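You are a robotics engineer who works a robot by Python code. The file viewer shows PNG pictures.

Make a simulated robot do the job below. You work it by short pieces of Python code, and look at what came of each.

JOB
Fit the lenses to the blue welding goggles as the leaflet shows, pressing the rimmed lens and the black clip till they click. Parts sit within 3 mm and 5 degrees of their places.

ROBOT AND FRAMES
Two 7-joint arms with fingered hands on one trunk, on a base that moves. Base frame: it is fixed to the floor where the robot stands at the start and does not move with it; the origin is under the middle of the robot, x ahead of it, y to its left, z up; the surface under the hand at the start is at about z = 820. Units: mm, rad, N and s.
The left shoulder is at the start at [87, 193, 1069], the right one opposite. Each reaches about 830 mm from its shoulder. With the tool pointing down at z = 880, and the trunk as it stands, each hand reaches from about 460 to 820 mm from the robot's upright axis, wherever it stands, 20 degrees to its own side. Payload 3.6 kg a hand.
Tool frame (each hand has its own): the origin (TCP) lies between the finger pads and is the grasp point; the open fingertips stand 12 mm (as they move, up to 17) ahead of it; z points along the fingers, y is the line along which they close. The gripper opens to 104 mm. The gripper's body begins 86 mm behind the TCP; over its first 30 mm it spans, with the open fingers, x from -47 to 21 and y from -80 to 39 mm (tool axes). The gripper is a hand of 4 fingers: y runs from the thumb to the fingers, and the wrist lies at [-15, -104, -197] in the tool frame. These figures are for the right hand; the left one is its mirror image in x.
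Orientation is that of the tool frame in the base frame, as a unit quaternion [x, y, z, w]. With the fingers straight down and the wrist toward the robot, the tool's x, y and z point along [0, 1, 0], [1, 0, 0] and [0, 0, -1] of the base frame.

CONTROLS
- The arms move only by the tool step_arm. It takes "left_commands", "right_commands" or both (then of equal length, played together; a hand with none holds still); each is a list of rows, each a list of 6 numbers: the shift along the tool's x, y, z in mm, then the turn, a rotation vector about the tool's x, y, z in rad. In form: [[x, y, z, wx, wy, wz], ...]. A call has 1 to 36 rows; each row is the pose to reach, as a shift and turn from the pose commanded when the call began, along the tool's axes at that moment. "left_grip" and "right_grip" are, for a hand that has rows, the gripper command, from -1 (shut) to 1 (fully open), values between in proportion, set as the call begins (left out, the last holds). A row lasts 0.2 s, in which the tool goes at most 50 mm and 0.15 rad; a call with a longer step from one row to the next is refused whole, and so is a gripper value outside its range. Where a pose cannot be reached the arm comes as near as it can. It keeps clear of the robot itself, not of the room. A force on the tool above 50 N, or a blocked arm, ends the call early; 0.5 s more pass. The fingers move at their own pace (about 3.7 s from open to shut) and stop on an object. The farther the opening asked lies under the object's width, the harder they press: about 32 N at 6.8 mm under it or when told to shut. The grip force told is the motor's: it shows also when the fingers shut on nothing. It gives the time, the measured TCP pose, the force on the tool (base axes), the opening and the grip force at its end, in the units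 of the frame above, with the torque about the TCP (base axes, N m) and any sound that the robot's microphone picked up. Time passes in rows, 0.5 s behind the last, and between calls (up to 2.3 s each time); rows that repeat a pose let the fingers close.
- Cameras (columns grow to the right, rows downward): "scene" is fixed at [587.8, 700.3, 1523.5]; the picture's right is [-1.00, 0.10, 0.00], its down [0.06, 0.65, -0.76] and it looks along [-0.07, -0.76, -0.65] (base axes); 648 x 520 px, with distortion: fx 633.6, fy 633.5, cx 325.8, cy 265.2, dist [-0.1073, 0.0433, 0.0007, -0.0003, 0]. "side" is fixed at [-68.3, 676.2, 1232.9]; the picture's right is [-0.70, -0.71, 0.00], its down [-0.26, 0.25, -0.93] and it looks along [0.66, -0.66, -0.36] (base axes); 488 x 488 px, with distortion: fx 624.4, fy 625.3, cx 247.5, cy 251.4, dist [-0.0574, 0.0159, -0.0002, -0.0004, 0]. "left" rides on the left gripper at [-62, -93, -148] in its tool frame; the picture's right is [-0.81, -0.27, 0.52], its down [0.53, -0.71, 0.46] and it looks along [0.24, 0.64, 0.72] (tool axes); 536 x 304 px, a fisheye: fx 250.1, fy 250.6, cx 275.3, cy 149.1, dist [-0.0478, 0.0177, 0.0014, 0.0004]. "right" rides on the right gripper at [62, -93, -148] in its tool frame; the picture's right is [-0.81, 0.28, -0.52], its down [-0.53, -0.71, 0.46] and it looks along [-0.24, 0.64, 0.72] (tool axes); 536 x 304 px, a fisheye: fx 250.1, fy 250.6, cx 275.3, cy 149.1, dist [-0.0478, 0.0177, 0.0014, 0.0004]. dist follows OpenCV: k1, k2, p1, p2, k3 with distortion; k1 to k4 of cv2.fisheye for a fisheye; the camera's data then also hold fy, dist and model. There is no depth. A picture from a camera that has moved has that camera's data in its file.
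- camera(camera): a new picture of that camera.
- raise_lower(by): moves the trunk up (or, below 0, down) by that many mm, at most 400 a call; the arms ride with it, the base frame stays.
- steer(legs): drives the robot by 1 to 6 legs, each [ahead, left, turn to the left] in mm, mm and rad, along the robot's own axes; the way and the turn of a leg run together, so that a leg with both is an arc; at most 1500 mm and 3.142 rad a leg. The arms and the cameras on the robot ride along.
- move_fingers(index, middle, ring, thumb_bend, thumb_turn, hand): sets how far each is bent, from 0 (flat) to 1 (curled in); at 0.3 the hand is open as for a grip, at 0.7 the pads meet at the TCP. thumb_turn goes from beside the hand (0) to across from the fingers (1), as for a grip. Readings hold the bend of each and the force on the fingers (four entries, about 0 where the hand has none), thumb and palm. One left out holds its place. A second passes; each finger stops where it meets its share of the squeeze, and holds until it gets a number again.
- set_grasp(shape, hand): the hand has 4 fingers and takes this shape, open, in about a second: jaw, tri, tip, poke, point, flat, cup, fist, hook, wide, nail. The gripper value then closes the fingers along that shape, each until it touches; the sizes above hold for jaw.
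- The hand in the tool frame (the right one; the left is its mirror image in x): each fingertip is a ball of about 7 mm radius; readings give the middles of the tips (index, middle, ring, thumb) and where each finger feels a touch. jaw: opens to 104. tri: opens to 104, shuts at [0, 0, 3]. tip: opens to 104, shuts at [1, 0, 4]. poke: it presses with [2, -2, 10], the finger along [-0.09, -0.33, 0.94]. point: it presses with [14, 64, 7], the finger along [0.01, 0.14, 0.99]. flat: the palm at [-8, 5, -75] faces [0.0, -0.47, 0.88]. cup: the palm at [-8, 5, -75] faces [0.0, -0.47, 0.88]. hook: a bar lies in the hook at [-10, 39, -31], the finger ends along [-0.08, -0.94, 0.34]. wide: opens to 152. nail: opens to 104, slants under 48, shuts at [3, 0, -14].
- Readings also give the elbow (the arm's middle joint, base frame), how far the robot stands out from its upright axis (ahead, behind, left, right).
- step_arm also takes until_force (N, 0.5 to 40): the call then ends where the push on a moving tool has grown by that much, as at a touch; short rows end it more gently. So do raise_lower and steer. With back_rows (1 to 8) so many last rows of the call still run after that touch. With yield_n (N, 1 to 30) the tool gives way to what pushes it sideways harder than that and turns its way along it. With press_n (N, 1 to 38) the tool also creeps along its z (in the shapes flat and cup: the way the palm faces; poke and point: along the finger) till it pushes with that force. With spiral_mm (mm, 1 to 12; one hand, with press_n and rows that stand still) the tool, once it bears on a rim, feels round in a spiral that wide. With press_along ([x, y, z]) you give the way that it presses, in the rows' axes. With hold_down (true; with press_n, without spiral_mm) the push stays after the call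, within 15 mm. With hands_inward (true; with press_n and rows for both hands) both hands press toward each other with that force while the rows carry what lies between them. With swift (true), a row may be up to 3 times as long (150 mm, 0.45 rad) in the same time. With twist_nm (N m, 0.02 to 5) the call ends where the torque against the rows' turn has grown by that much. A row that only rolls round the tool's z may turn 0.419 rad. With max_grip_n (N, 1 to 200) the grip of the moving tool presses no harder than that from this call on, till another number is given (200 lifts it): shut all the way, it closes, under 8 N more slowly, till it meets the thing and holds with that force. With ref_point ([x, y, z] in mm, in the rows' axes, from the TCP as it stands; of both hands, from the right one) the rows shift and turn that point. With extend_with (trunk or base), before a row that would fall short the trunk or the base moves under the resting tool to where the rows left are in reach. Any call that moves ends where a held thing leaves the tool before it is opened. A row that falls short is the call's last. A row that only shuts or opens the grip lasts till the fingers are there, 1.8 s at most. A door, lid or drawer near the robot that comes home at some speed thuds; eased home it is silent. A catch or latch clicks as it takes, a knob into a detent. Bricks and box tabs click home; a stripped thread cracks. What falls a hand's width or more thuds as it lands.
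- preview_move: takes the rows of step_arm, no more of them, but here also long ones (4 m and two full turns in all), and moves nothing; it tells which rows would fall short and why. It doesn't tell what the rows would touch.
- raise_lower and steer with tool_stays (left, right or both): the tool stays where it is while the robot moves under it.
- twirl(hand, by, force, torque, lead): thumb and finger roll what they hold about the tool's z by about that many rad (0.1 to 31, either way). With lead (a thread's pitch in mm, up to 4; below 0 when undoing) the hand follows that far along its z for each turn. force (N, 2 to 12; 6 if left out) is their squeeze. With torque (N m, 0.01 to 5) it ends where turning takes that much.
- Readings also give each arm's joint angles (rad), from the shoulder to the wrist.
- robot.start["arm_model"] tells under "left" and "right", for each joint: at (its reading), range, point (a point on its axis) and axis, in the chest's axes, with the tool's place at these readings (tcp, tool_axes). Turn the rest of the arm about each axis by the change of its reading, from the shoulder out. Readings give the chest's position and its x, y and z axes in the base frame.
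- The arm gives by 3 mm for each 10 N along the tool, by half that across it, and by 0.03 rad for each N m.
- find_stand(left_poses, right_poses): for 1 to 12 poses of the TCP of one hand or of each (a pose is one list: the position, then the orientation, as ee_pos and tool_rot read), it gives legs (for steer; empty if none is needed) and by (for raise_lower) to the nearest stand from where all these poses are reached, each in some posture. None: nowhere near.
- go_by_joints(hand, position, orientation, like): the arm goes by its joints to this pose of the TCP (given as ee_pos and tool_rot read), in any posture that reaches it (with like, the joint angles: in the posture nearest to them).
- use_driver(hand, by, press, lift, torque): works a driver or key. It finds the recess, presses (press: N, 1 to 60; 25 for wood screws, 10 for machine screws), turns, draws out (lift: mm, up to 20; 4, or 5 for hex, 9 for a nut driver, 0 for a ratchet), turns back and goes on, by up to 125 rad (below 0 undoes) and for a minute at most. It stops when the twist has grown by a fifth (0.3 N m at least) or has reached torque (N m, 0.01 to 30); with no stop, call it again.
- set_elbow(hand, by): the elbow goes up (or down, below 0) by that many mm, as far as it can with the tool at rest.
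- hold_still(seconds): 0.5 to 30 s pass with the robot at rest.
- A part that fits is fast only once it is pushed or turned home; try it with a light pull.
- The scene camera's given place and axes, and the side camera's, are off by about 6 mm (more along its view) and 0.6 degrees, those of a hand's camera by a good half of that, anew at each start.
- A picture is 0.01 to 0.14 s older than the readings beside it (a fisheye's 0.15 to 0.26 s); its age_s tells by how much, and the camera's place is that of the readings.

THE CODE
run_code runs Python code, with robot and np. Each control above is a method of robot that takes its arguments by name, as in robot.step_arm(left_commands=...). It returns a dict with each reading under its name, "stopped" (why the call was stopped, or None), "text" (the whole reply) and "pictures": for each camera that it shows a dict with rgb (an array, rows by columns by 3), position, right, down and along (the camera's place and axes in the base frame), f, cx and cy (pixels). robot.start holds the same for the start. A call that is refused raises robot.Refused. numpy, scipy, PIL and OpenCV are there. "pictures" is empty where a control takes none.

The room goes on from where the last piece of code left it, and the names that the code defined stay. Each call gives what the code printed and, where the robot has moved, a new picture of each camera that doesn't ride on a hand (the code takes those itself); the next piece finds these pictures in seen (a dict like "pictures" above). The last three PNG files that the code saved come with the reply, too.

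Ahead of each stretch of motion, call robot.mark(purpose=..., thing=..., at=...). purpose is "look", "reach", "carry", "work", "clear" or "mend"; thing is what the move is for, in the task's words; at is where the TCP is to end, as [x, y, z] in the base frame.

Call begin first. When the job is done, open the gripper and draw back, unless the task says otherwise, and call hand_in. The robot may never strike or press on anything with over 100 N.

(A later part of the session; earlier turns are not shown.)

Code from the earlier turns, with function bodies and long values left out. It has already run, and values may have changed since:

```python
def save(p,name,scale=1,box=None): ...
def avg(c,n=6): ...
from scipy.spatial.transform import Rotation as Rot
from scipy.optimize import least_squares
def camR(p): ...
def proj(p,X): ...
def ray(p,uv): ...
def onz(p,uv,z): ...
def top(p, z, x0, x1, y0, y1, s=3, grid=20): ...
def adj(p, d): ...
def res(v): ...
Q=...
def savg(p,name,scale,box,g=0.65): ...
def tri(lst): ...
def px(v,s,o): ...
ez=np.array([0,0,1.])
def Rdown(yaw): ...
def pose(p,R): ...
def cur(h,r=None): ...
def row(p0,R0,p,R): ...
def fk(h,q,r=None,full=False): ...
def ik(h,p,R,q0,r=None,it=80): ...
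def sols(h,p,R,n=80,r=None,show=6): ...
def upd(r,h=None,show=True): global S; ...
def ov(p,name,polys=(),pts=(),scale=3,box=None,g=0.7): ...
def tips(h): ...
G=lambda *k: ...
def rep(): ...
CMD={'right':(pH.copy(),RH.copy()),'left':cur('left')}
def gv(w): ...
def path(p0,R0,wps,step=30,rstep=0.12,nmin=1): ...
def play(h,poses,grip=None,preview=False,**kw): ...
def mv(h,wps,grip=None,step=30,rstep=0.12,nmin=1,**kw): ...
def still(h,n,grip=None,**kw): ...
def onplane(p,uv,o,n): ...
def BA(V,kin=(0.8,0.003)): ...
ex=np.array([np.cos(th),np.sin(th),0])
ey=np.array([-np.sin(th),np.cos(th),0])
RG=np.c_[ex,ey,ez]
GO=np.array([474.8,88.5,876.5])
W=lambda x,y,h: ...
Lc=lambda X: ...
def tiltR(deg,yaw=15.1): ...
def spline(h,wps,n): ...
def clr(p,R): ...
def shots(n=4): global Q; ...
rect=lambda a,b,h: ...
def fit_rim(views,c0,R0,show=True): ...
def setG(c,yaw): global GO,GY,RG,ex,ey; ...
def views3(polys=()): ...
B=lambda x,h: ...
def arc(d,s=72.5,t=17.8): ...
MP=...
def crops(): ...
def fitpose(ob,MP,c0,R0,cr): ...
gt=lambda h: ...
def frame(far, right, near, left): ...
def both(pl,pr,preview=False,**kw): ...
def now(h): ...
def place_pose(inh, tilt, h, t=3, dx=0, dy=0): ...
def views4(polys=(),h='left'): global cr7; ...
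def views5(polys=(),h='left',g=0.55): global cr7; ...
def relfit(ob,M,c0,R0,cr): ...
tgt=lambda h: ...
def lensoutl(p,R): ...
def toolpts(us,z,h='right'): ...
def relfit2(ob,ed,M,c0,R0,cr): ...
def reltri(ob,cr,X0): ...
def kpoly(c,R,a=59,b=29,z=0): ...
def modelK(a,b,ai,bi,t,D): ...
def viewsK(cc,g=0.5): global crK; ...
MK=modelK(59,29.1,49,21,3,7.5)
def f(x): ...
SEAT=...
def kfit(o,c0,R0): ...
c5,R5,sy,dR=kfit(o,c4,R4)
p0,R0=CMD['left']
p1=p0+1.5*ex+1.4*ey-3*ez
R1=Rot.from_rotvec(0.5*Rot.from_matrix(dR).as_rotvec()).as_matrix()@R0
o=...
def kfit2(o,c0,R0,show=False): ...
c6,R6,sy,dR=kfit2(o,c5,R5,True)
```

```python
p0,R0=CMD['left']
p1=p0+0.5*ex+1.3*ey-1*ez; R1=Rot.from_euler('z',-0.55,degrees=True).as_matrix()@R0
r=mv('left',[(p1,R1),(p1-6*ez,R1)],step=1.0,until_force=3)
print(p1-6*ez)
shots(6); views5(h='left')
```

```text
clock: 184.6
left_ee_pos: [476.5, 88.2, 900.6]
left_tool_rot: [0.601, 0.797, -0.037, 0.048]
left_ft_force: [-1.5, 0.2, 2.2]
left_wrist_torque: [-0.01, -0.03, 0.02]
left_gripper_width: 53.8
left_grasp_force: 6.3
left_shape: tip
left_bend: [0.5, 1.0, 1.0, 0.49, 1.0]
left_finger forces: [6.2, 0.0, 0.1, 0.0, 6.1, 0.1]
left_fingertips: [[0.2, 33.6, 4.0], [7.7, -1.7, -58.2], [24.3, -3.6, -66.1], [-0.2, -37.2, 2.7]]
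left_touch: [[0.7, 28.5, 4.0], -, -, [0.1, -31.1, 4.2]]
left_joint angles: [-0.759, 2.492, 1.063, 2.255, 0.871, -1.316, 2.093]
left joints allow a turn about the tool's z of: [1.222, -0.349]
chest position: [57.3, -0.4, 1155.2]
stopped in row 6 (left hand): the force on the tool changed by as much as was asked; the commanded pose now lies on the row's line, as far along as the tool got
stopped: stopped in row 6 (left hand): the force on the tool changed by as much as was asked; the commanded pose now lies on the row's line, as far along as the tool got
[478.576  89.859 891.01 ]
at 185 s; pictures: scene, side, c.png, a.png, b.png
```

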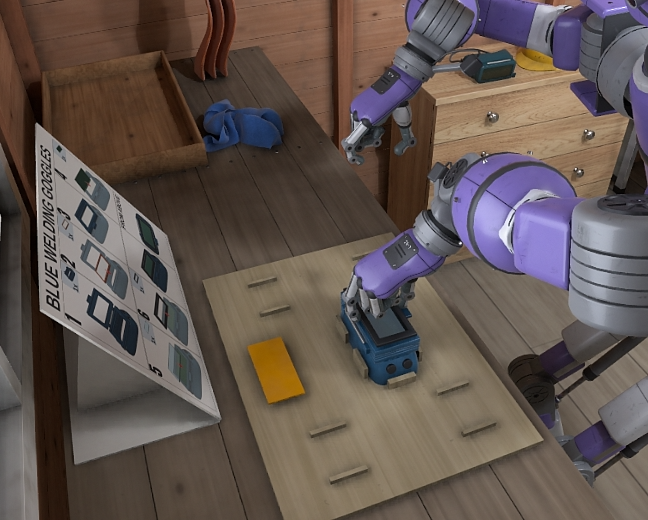

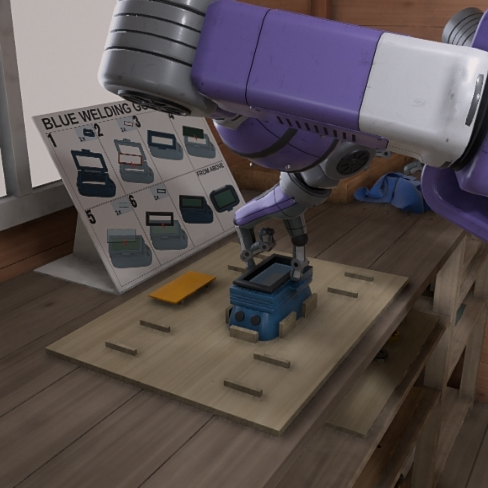

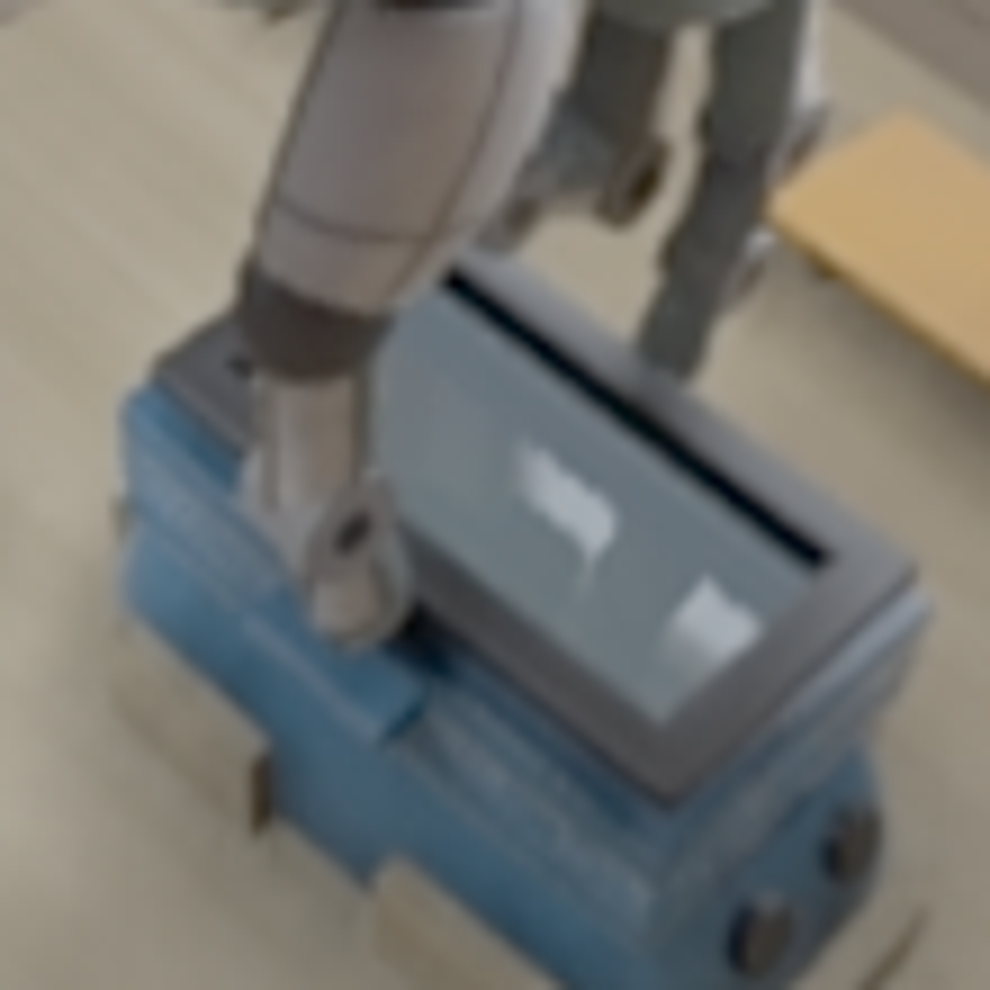

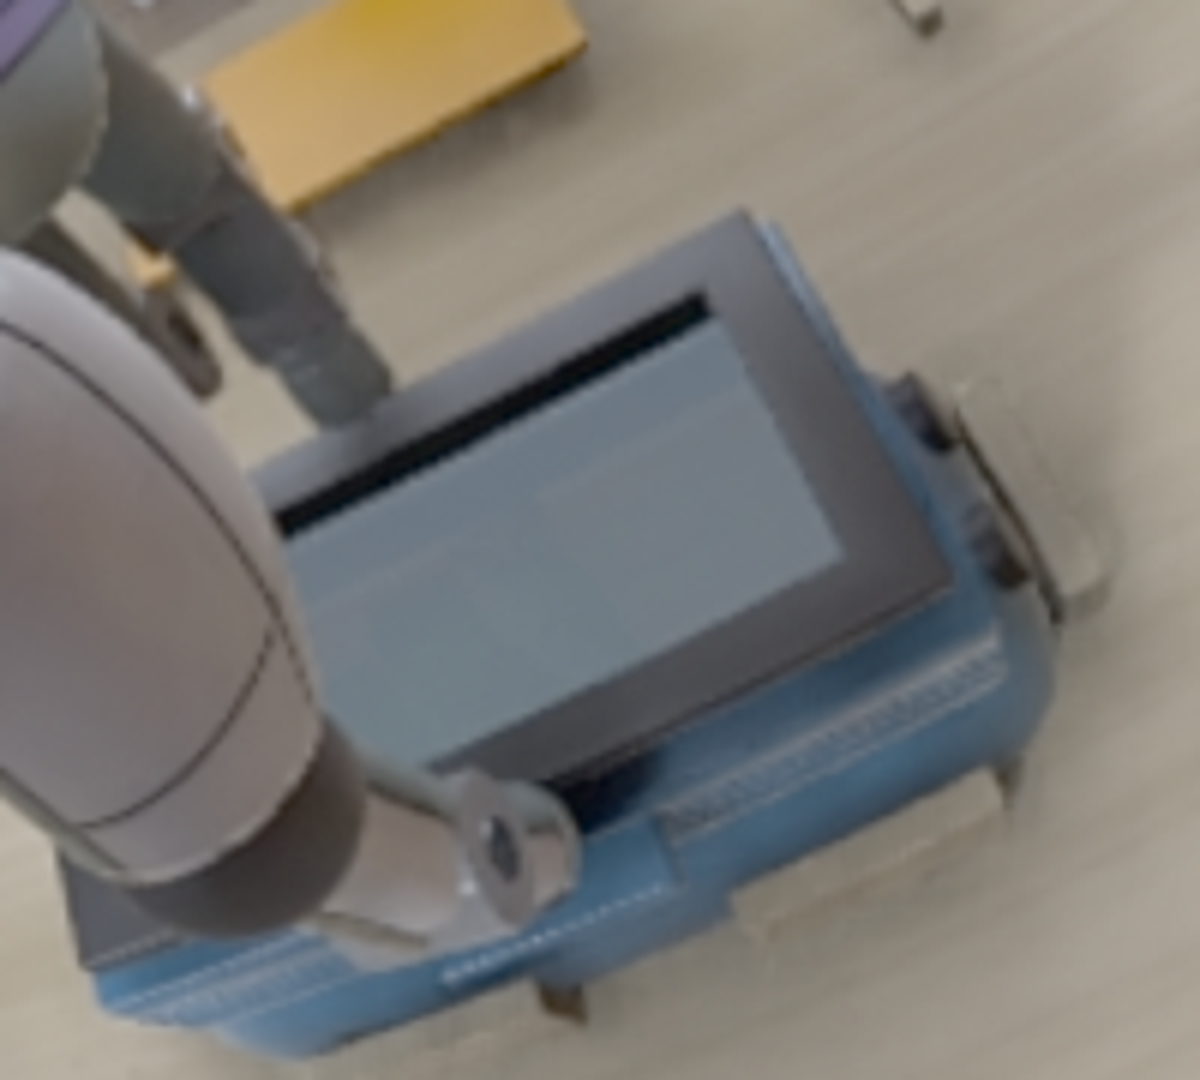

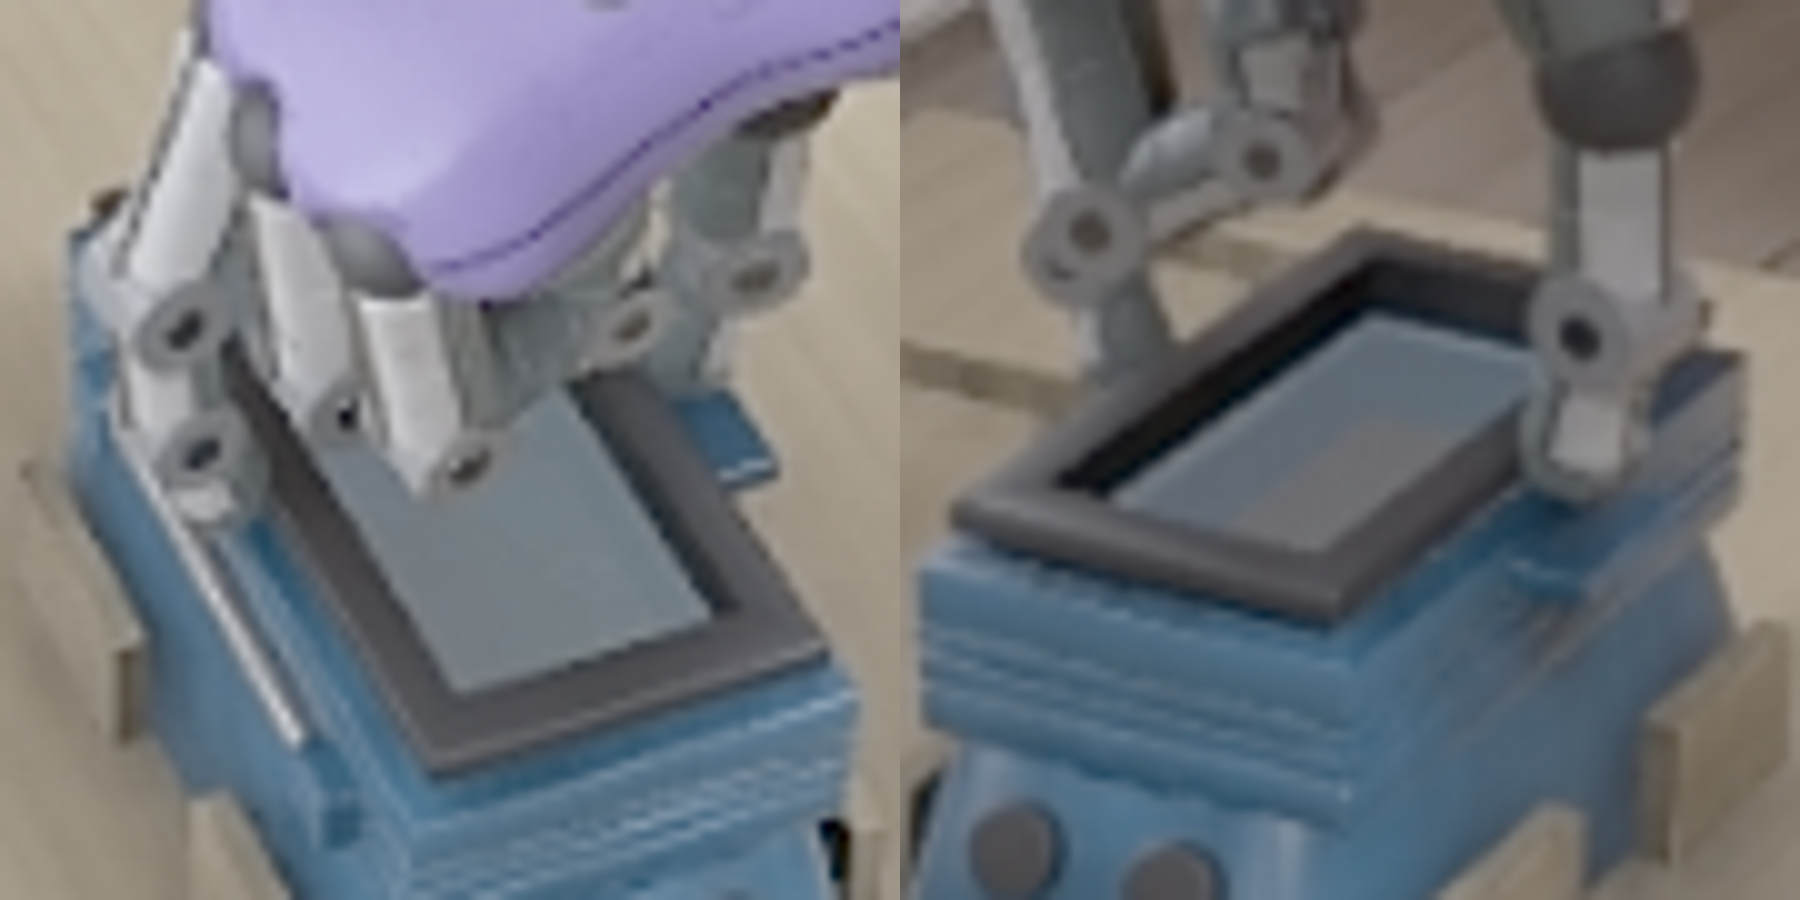

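```python
SEAT={'right':{'oFR':(934,606),'oNR':(657,868),'oNL':(121,408)},
'scene':{'oFR':(69,234),'oFL':(413,830),'oNL':(856,691)},
'side':{'oNR':(1748,353),'oFL':(913,567),'oNL':(1350,673)},'left':{}}
o={'right':{'K2':(922,568),'K3':(668,800),'K4':(147,371),'k2':(835,557),'k3':(660,726),'k4':(224,365)},
'left':{'K2':(743,208),'K3':(955,574),'K4':(80,962),'k2':(704,287),'k3':(845,557),'oNR':(1000,632),'oNL':(100,1012),'oFR':(773,218)},
'scene':{'K1':(430,768),'K4':(831,645),'k1':(459,696),'k4':(738,604)},
'side':{'K1':(949,505),'K2':(1357,223),'K4':(1337,603),'k1':(1045,483),'k2':(1372,260),'k4':(1320,553)}}
c7,R7,sy,dR=kfit2(o,c6,R6,True)
```

```text
left K4 [-0.028  1.283]
left oNR [-0.172 -1.409]
rms 0.31487277707627254 dims [58.566 29.22  48.533 20.933 33.063 61.563 25.8   54.4  ] sy -0.06639391062111878
centre [ 0.482 -0.035 20.556] turn needed [ 0.066  0.593 -0.589]
corner h [np.float64(20.8), np.float64(20.9), np.float64(20.3), np.float64(20.2)]
at 185 s; pictures: none, as the robot has not moved
```

```python
p0,R0=CMD['left']
R1=Rot.from_euler('z',-0.6,degrees=True).as_matrix()@R0
r=play('left',[(p0-0.4*i*ex,R1) for i in range(1,5)])
shots(6); views5(h='left')
```

```text
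clock: 185.4
left_ee_pos: [474.8, 87.6, 899.8]
left_tool_rot: [0.609, 0.791, -0.037, 0.046]
left_ft_force: [-0.1, -0.7, 0.5]
left_wrist_torque: [0.02, -0.05, 0.01]
left_gripper_width: 53.7
left_grasp_force: 6.5
left_shape: tip
left_bend: [0.5, 1.0, 1.0, 0.49, 1.0]
left_finger forces: [6.3, 0.0, 0.1, 0.0, 5.7, 0.1]
left_fingertips: [[0.2, 33.6, 4.0], [7.7, -1.7, -58.2], [24.3, -3.6, -66.1], [-2.4, -35.6, 2.3]]
left_touch: [[-0.6, 27.9, 3.6], -, -, [-0.3, -32.2, 5.3]]
left_joint angles: [-0.759, 2.489, 1.059, 2.262, 0.862, -1.307, 2.086]
left joints allow a turn about the tool's z of: [1.222, -0.349]
chest position: [57.5, -0.4, 1155.2]
stopped: None
at 185 s; pictures: scene, side, c.png, a.png, b.png
```

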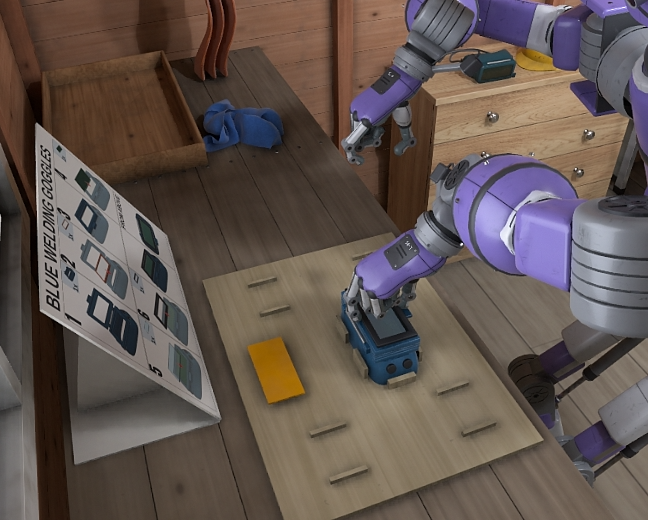

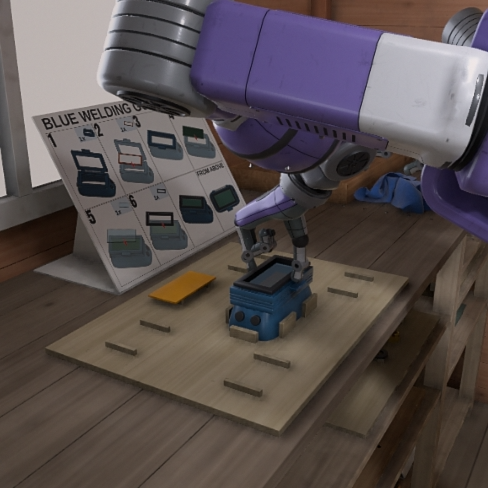

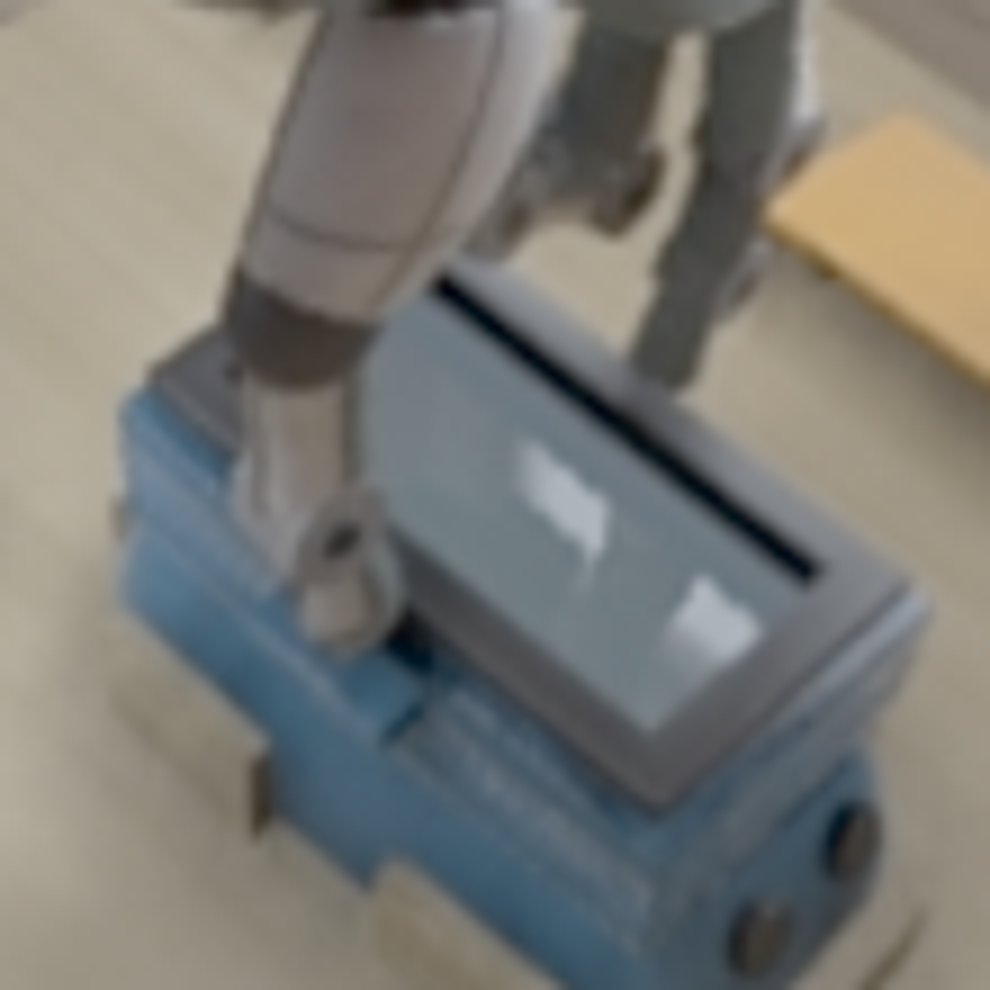

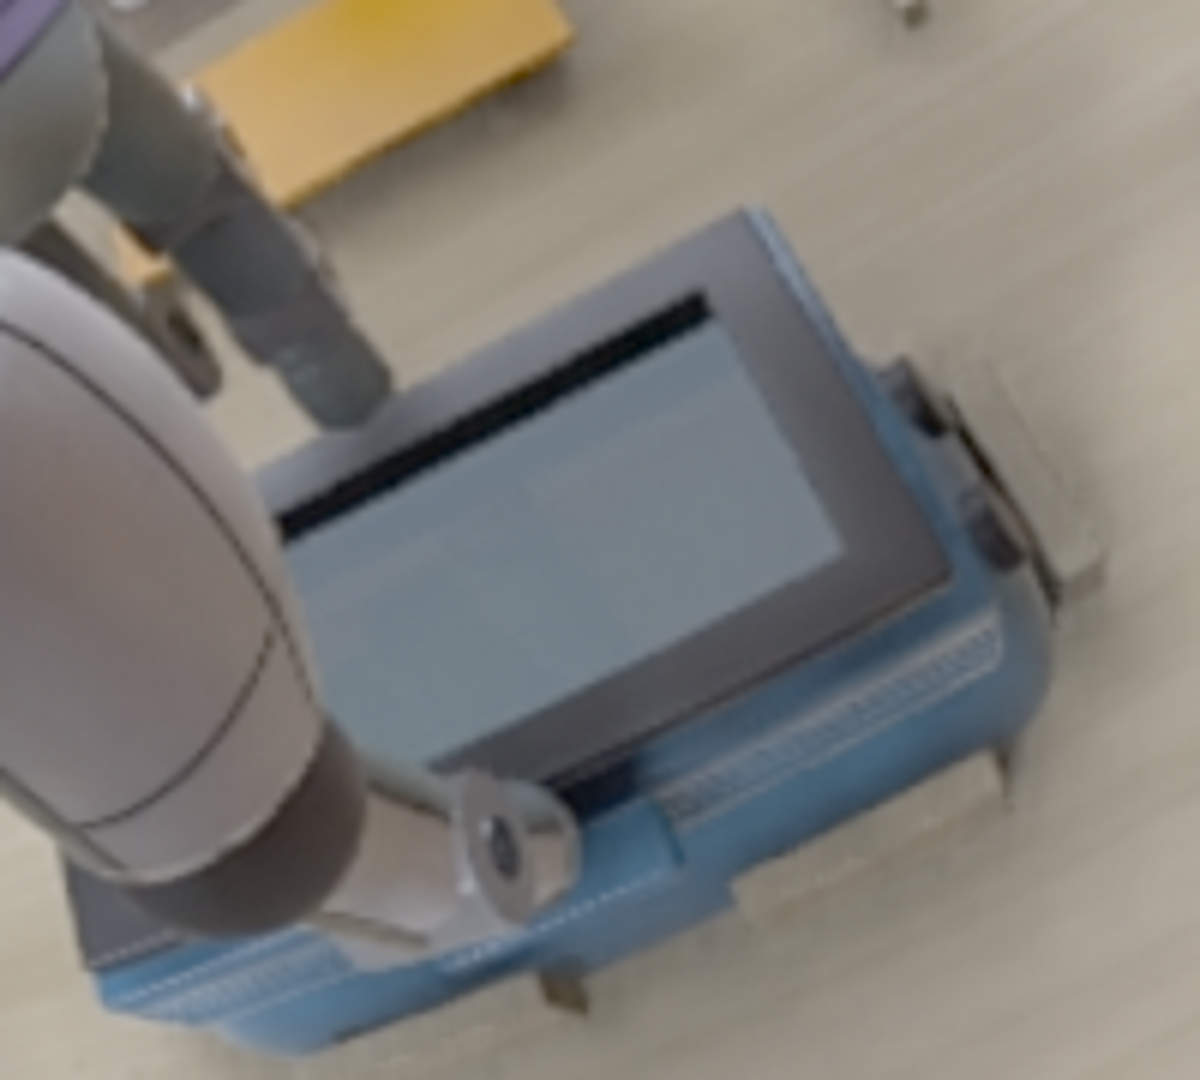

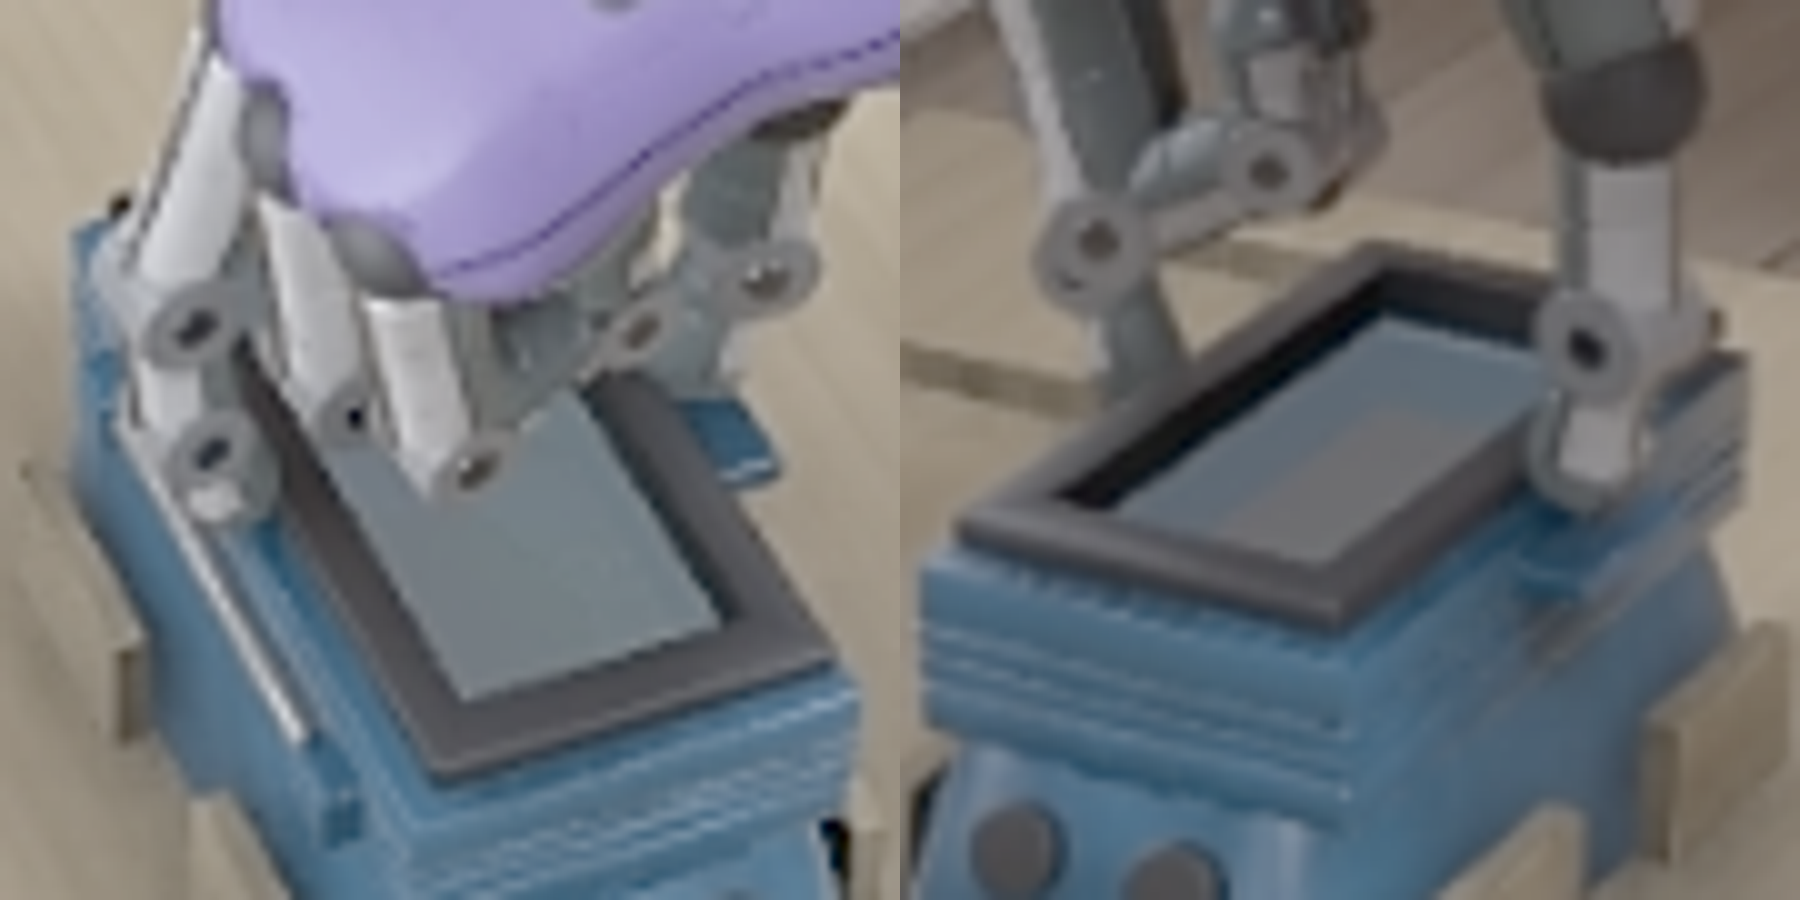

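```python
p0,R0=CMD['left']
r=play('left',[(p0-0.8*i*ez,R0) for i in range(1,8)],until_force=4)
print([l for l in r['text'].splitlines() if 'heard' in l])
shots(6); views5(h='left')
```

```text
clock: 187.0
left_ee_pos: [474.3, 87.2, 899.5]
left_tool_rot: [0.609, 0.791, -0.037, 0.047]
left_ft_force: [0.8, -0.7, 1.2]
left_wrist_torque: [-0.01, -0.04, -0.05]
left_gripper_width: 53.7
left_grasp_force: 5.6
left_shape: tip
left_bend: [0.5, 1.0, 1.0, 0.49, 1.0]
left_finger forces: [7.3, 0.0, 0.1, 0.0, 6.0, 0.0]
left_fingertips: [[0.2, 33.6, 4.0], [7.7, -1.7, -58.2], [24.3, -3.6, -66.1], [-2.4, -35.6, 2.3]]
left_touch: [[0.2, 29.1, 4.9], -, -, [-1.8, -30.2, 2.6]]
left_joint angles: [-0.759, 2.487, 1.056, 2.264, 0.859, -1.306, 2.087]
left joints allow a turn about the tool's z of: [1.222, -0.349]
chest position: [57.4, -0.4, 1155.2]
stopped in row 6 (left hand): the force on the tool changed by as much as was asked; the commanded pose now lies on the row's line, as far along as the tool got
stopped: stopped in row 6 (left hand): the force on the tool changed by as much as was asked; the commanded pose now lies on the row's line, as far along as the tool got
[]
at 187 s; pictures: scene, side, c.png, a.png, b.png
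```

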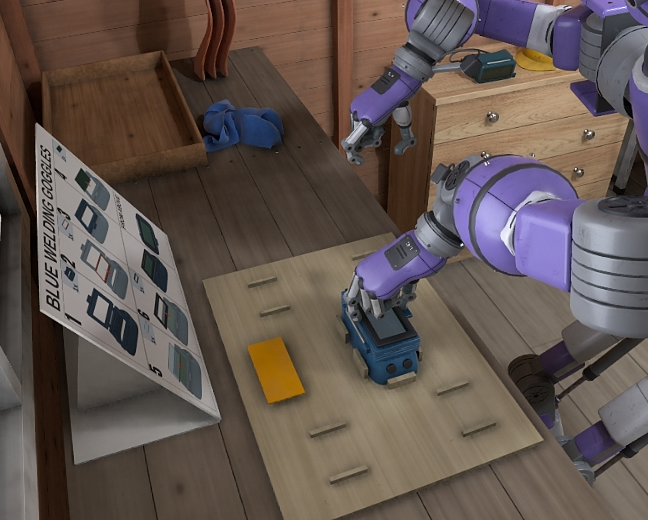

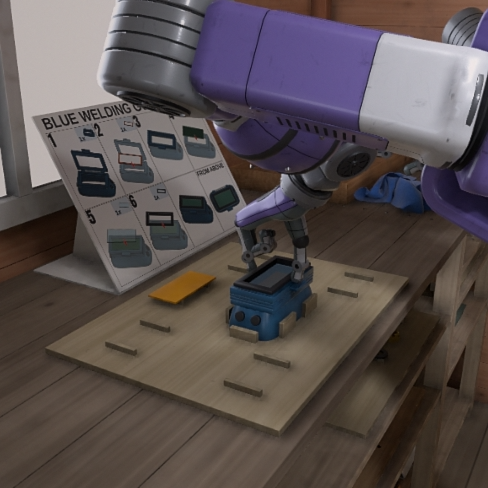

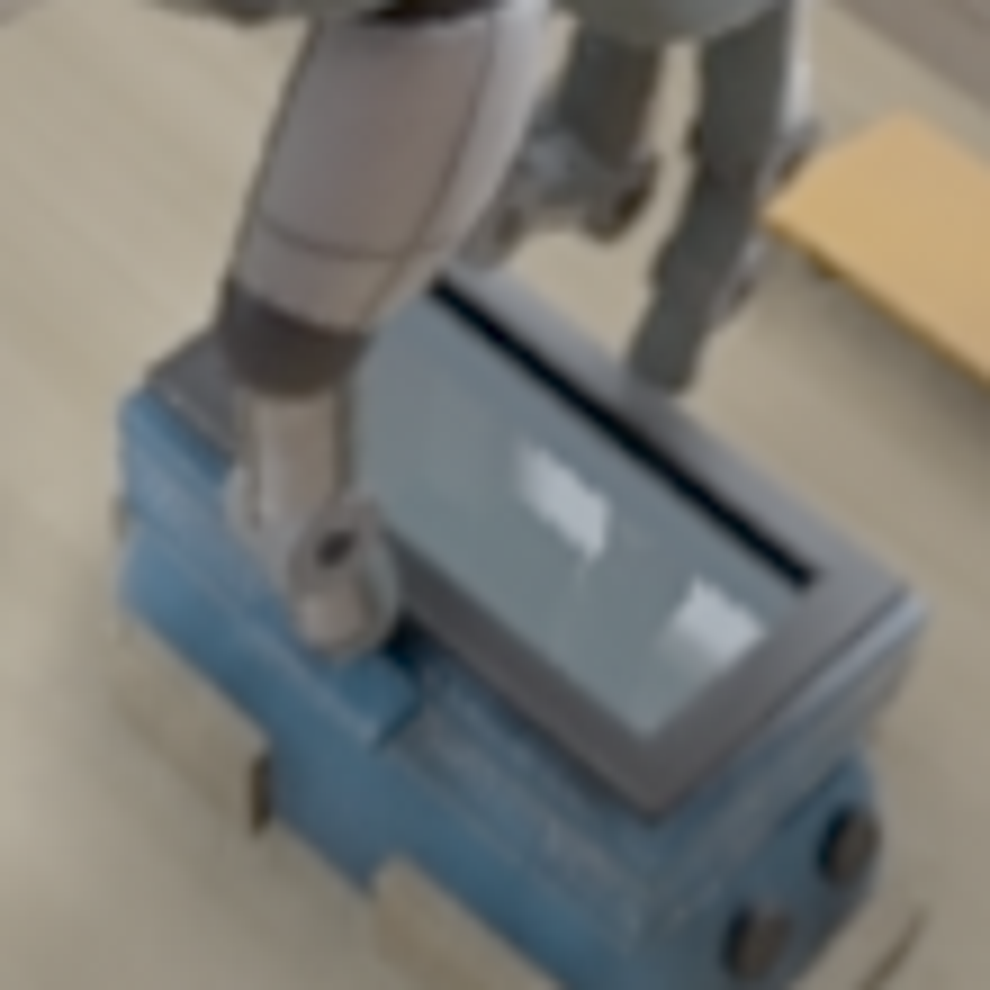

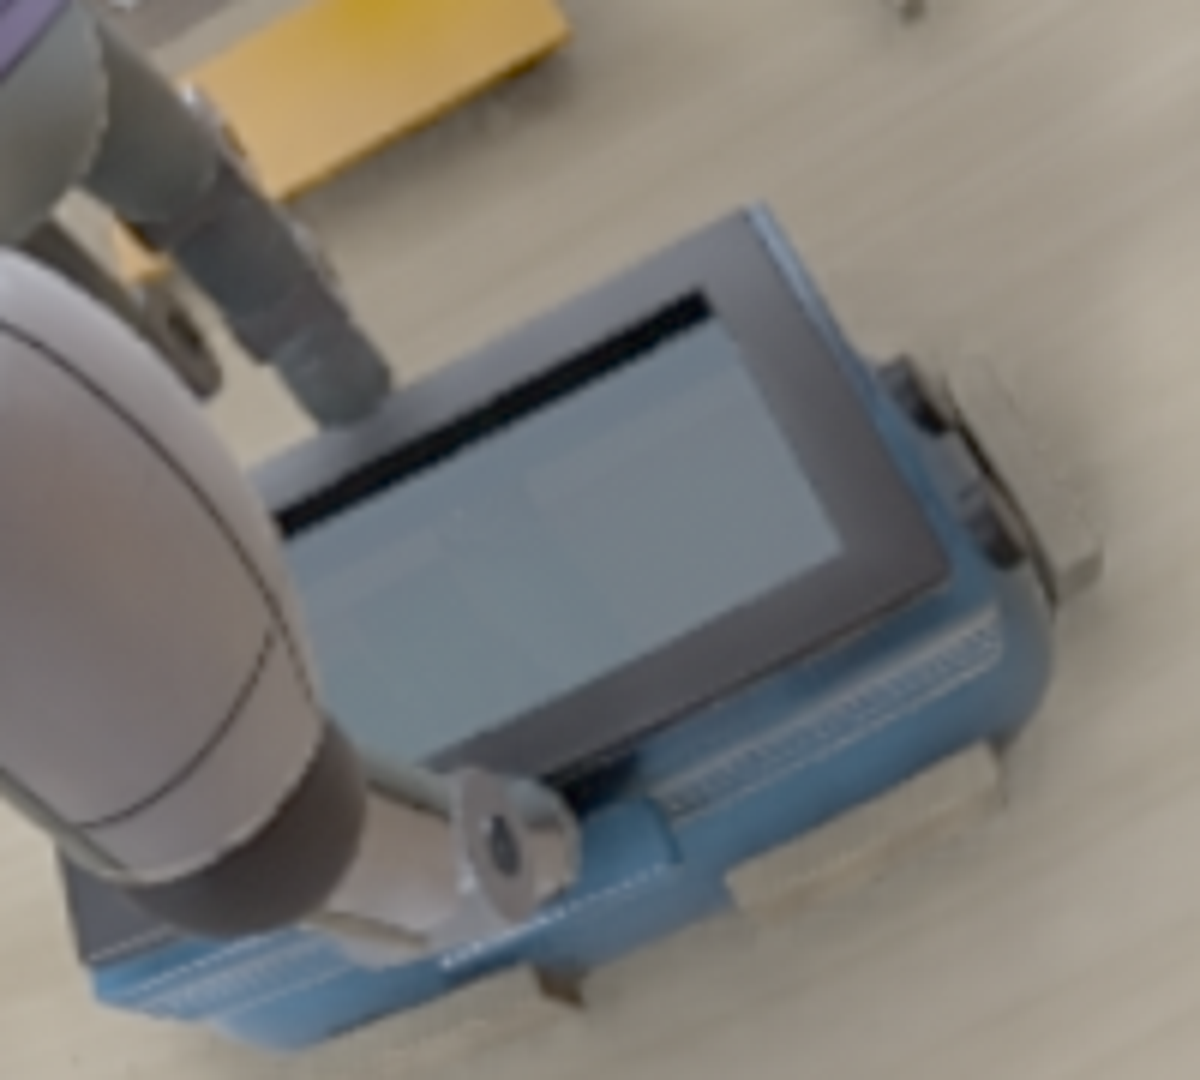

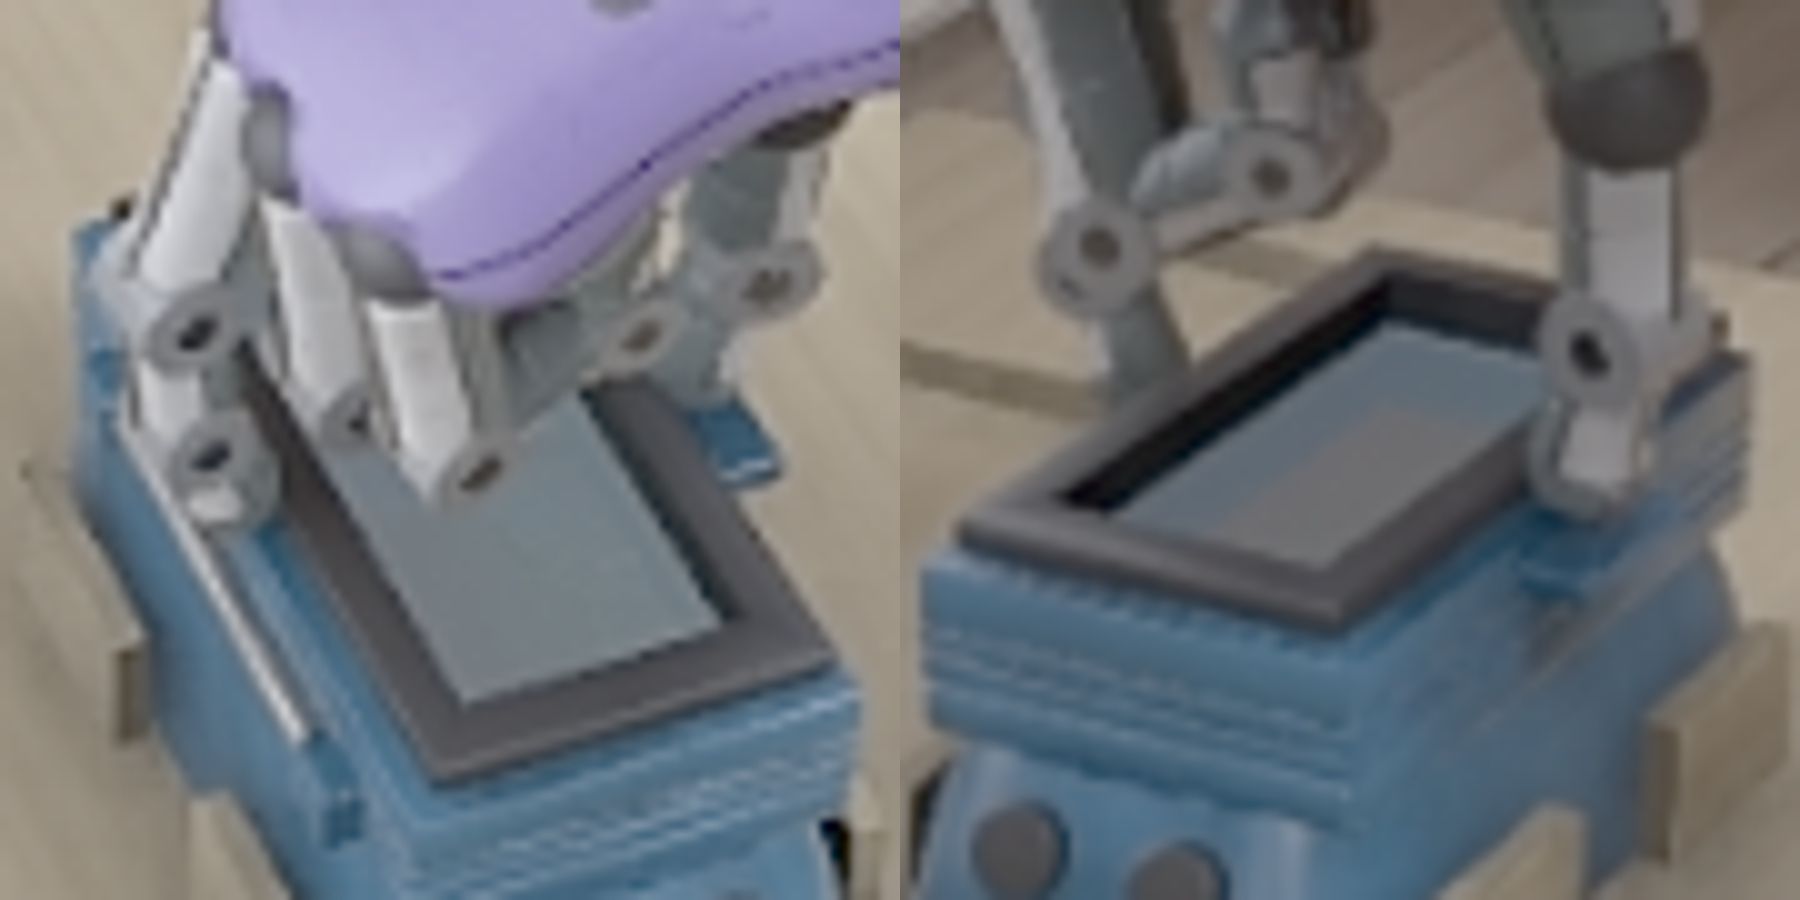

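```python
SEAT={'right':{'oFR':(930,608),'oNR':(654,870),'oNL':(118,411)},
'scene':{'oFR':(74,234),'oFL':(417,830),'oNL':(860,691)},
'side':{'oNR':(1753,355),'oFL':(917,568),'oNL':(1353,675)},'left':{}}
o={'right':{'K2':(910,587),'K3':(654,817),'K4':(137,385),'k2':(823,575),'k3':(646,742)},
'left':{'K2':(743,207),'K3':(955,572),'K4':(80,960),'k2':(704,285),'k3':(844,554),'oNR':(997,610),'oNL':(95,1003),'oFR':(765,198)},
'scene':{'K1':(437,776),'K4':(838,651),'k1':(468,704),'k4':(746,610)},
'side':{'K1':(953,520),'K2':(1373,241),'K4':(1341,613),'k1':(1052,497),'k2':(1388,278),'k4':(1323,567)}}
c8,R8,sy,dR=kfit2(o,c7,R7,True)
print(Lc(cur('left')[0]),[Lc(t) for t in tips('left')])
```

```text
right K4 [ 0.61  -0.968]
left K4 [-0.007  1.363]
left oNR [-0.153 -2.216]
scene k4 [0.263 0.747]
side k1 [-0.315  0.741]
rms 0.4044905481221239 dims [58.471 29.344 48.378 20.914 33.009 61.627 25.8   54.4  ] sy -0.21216526582951212
centre [-0.718  0.153 18.689] turn needed [-0.088  0.056  0.121]
corner h [np.float64(18.8), np.float64(18.6), np.float64(18.6), np.float64(18.8)]
[-0.821 -1.125 23.   ] [array([32.772, -1.574, 18.961]), array([-2.374, 13.477, 79.866]), array([-4.178, 30.911, 85.73 ]), array([-36.437,  -3.602,  21.049])]
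at 187 s; pictures: none, as the robot has not moved
```

```python
p0,R0=CMD['left']
b0=p0+R0@[0,-1,3.5]; R1=Rdown(GY)
pu=b0+14*ez-R1@[0,-0.8,3.5]
robot.mark(purpose='reach',thing='black clip',at=list(pu-5*ez))
poses=[(p0,R0)]+path(p0,R0,[(pu,R1)],5,0.05)
r=play('left',poses,grip=gv(62))
r=play('left',[(pu-0.4*i*ez,R1) for i in range(1,5)],grip=gv(35),max_grip_n=200)
shots(6); views5(h='left'); print([Lc(t) for t in tips('left')])
```

```text
clock: 188.9
left_ee_pos: [473.0, 86.9, 911.7]
left_tool_rot: [0.606, 0.796, -0.002, 0.003]
left_ft_force: [-1.0, -0.1, 0.1]
left_wrist_torque: [-0.01, 0.01, -0.03]
left_gripper_width: 62.0
left_grasp_force: 0.0
left_shape: tip
left_bend: [0.46, 0.93, 0.95, 0.45, 1.0]
left_finger forces: [0.0, 0.0, 0.0, 0.1, 0.1, 0.1]
left_fingertips: [[-0.1, 38.2, 3.8], [8.4, -3.1, -48.2], [24.9, -7.4, -56.4], [-0.1, -39.2, 2.9]]
left_joint angles: [-0.761, 2.552, 1.127, 2.227, 0.967, -1.433, 2.011]
left joints allow a turn about the tool's z of: [1.222, -0.175]
chest position: [57.3, -0.4, 1155.6]
stopped: None
clock: 190.5
left_ee_pos: [474.9, 86.4, 910.8]
left_tool_rot: [0.606, 0.796, -0.002, 0.003]
left_ft_force: [0.5, 0.4, -0.8]
left_wrist_torque: [0.01, -0.01, -0.02]
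left_gripper_width: 34.4
left_grasp_force: 0.0
left_shape: tip
left_bend: [0.56, 0.93, 0.95, 0.56, 1.0]
left_finger forces: [0.0, 0.0, 0.0, 0.1, 0.1, 0.0]
left_fingertips: [[-0.9, 24.5, 4.3], [7.8, -3.2, -47.4], [25.0, -6.8, -55.4], [0.2, -25.7, 2.8]]
left_joint angles: [-0.763, 2.553, 1.124, 2.222, 0.965, -1.431, 2.011]
left joints allow a turn about the tool's z of: [1.222, -0.175]
chest position: [57.4, -0.4, 1155.6]
stopped: None
[array([24.056, -2.841, 30.018]), array([-3.72 ,  6.068, 81.641]), array([-7.424, 23.304, 89.516]), array([-26.15 ,  -2.024,  31.487])]
at 191 s; pictures: scene, side, c.png, a.png, b.png
```

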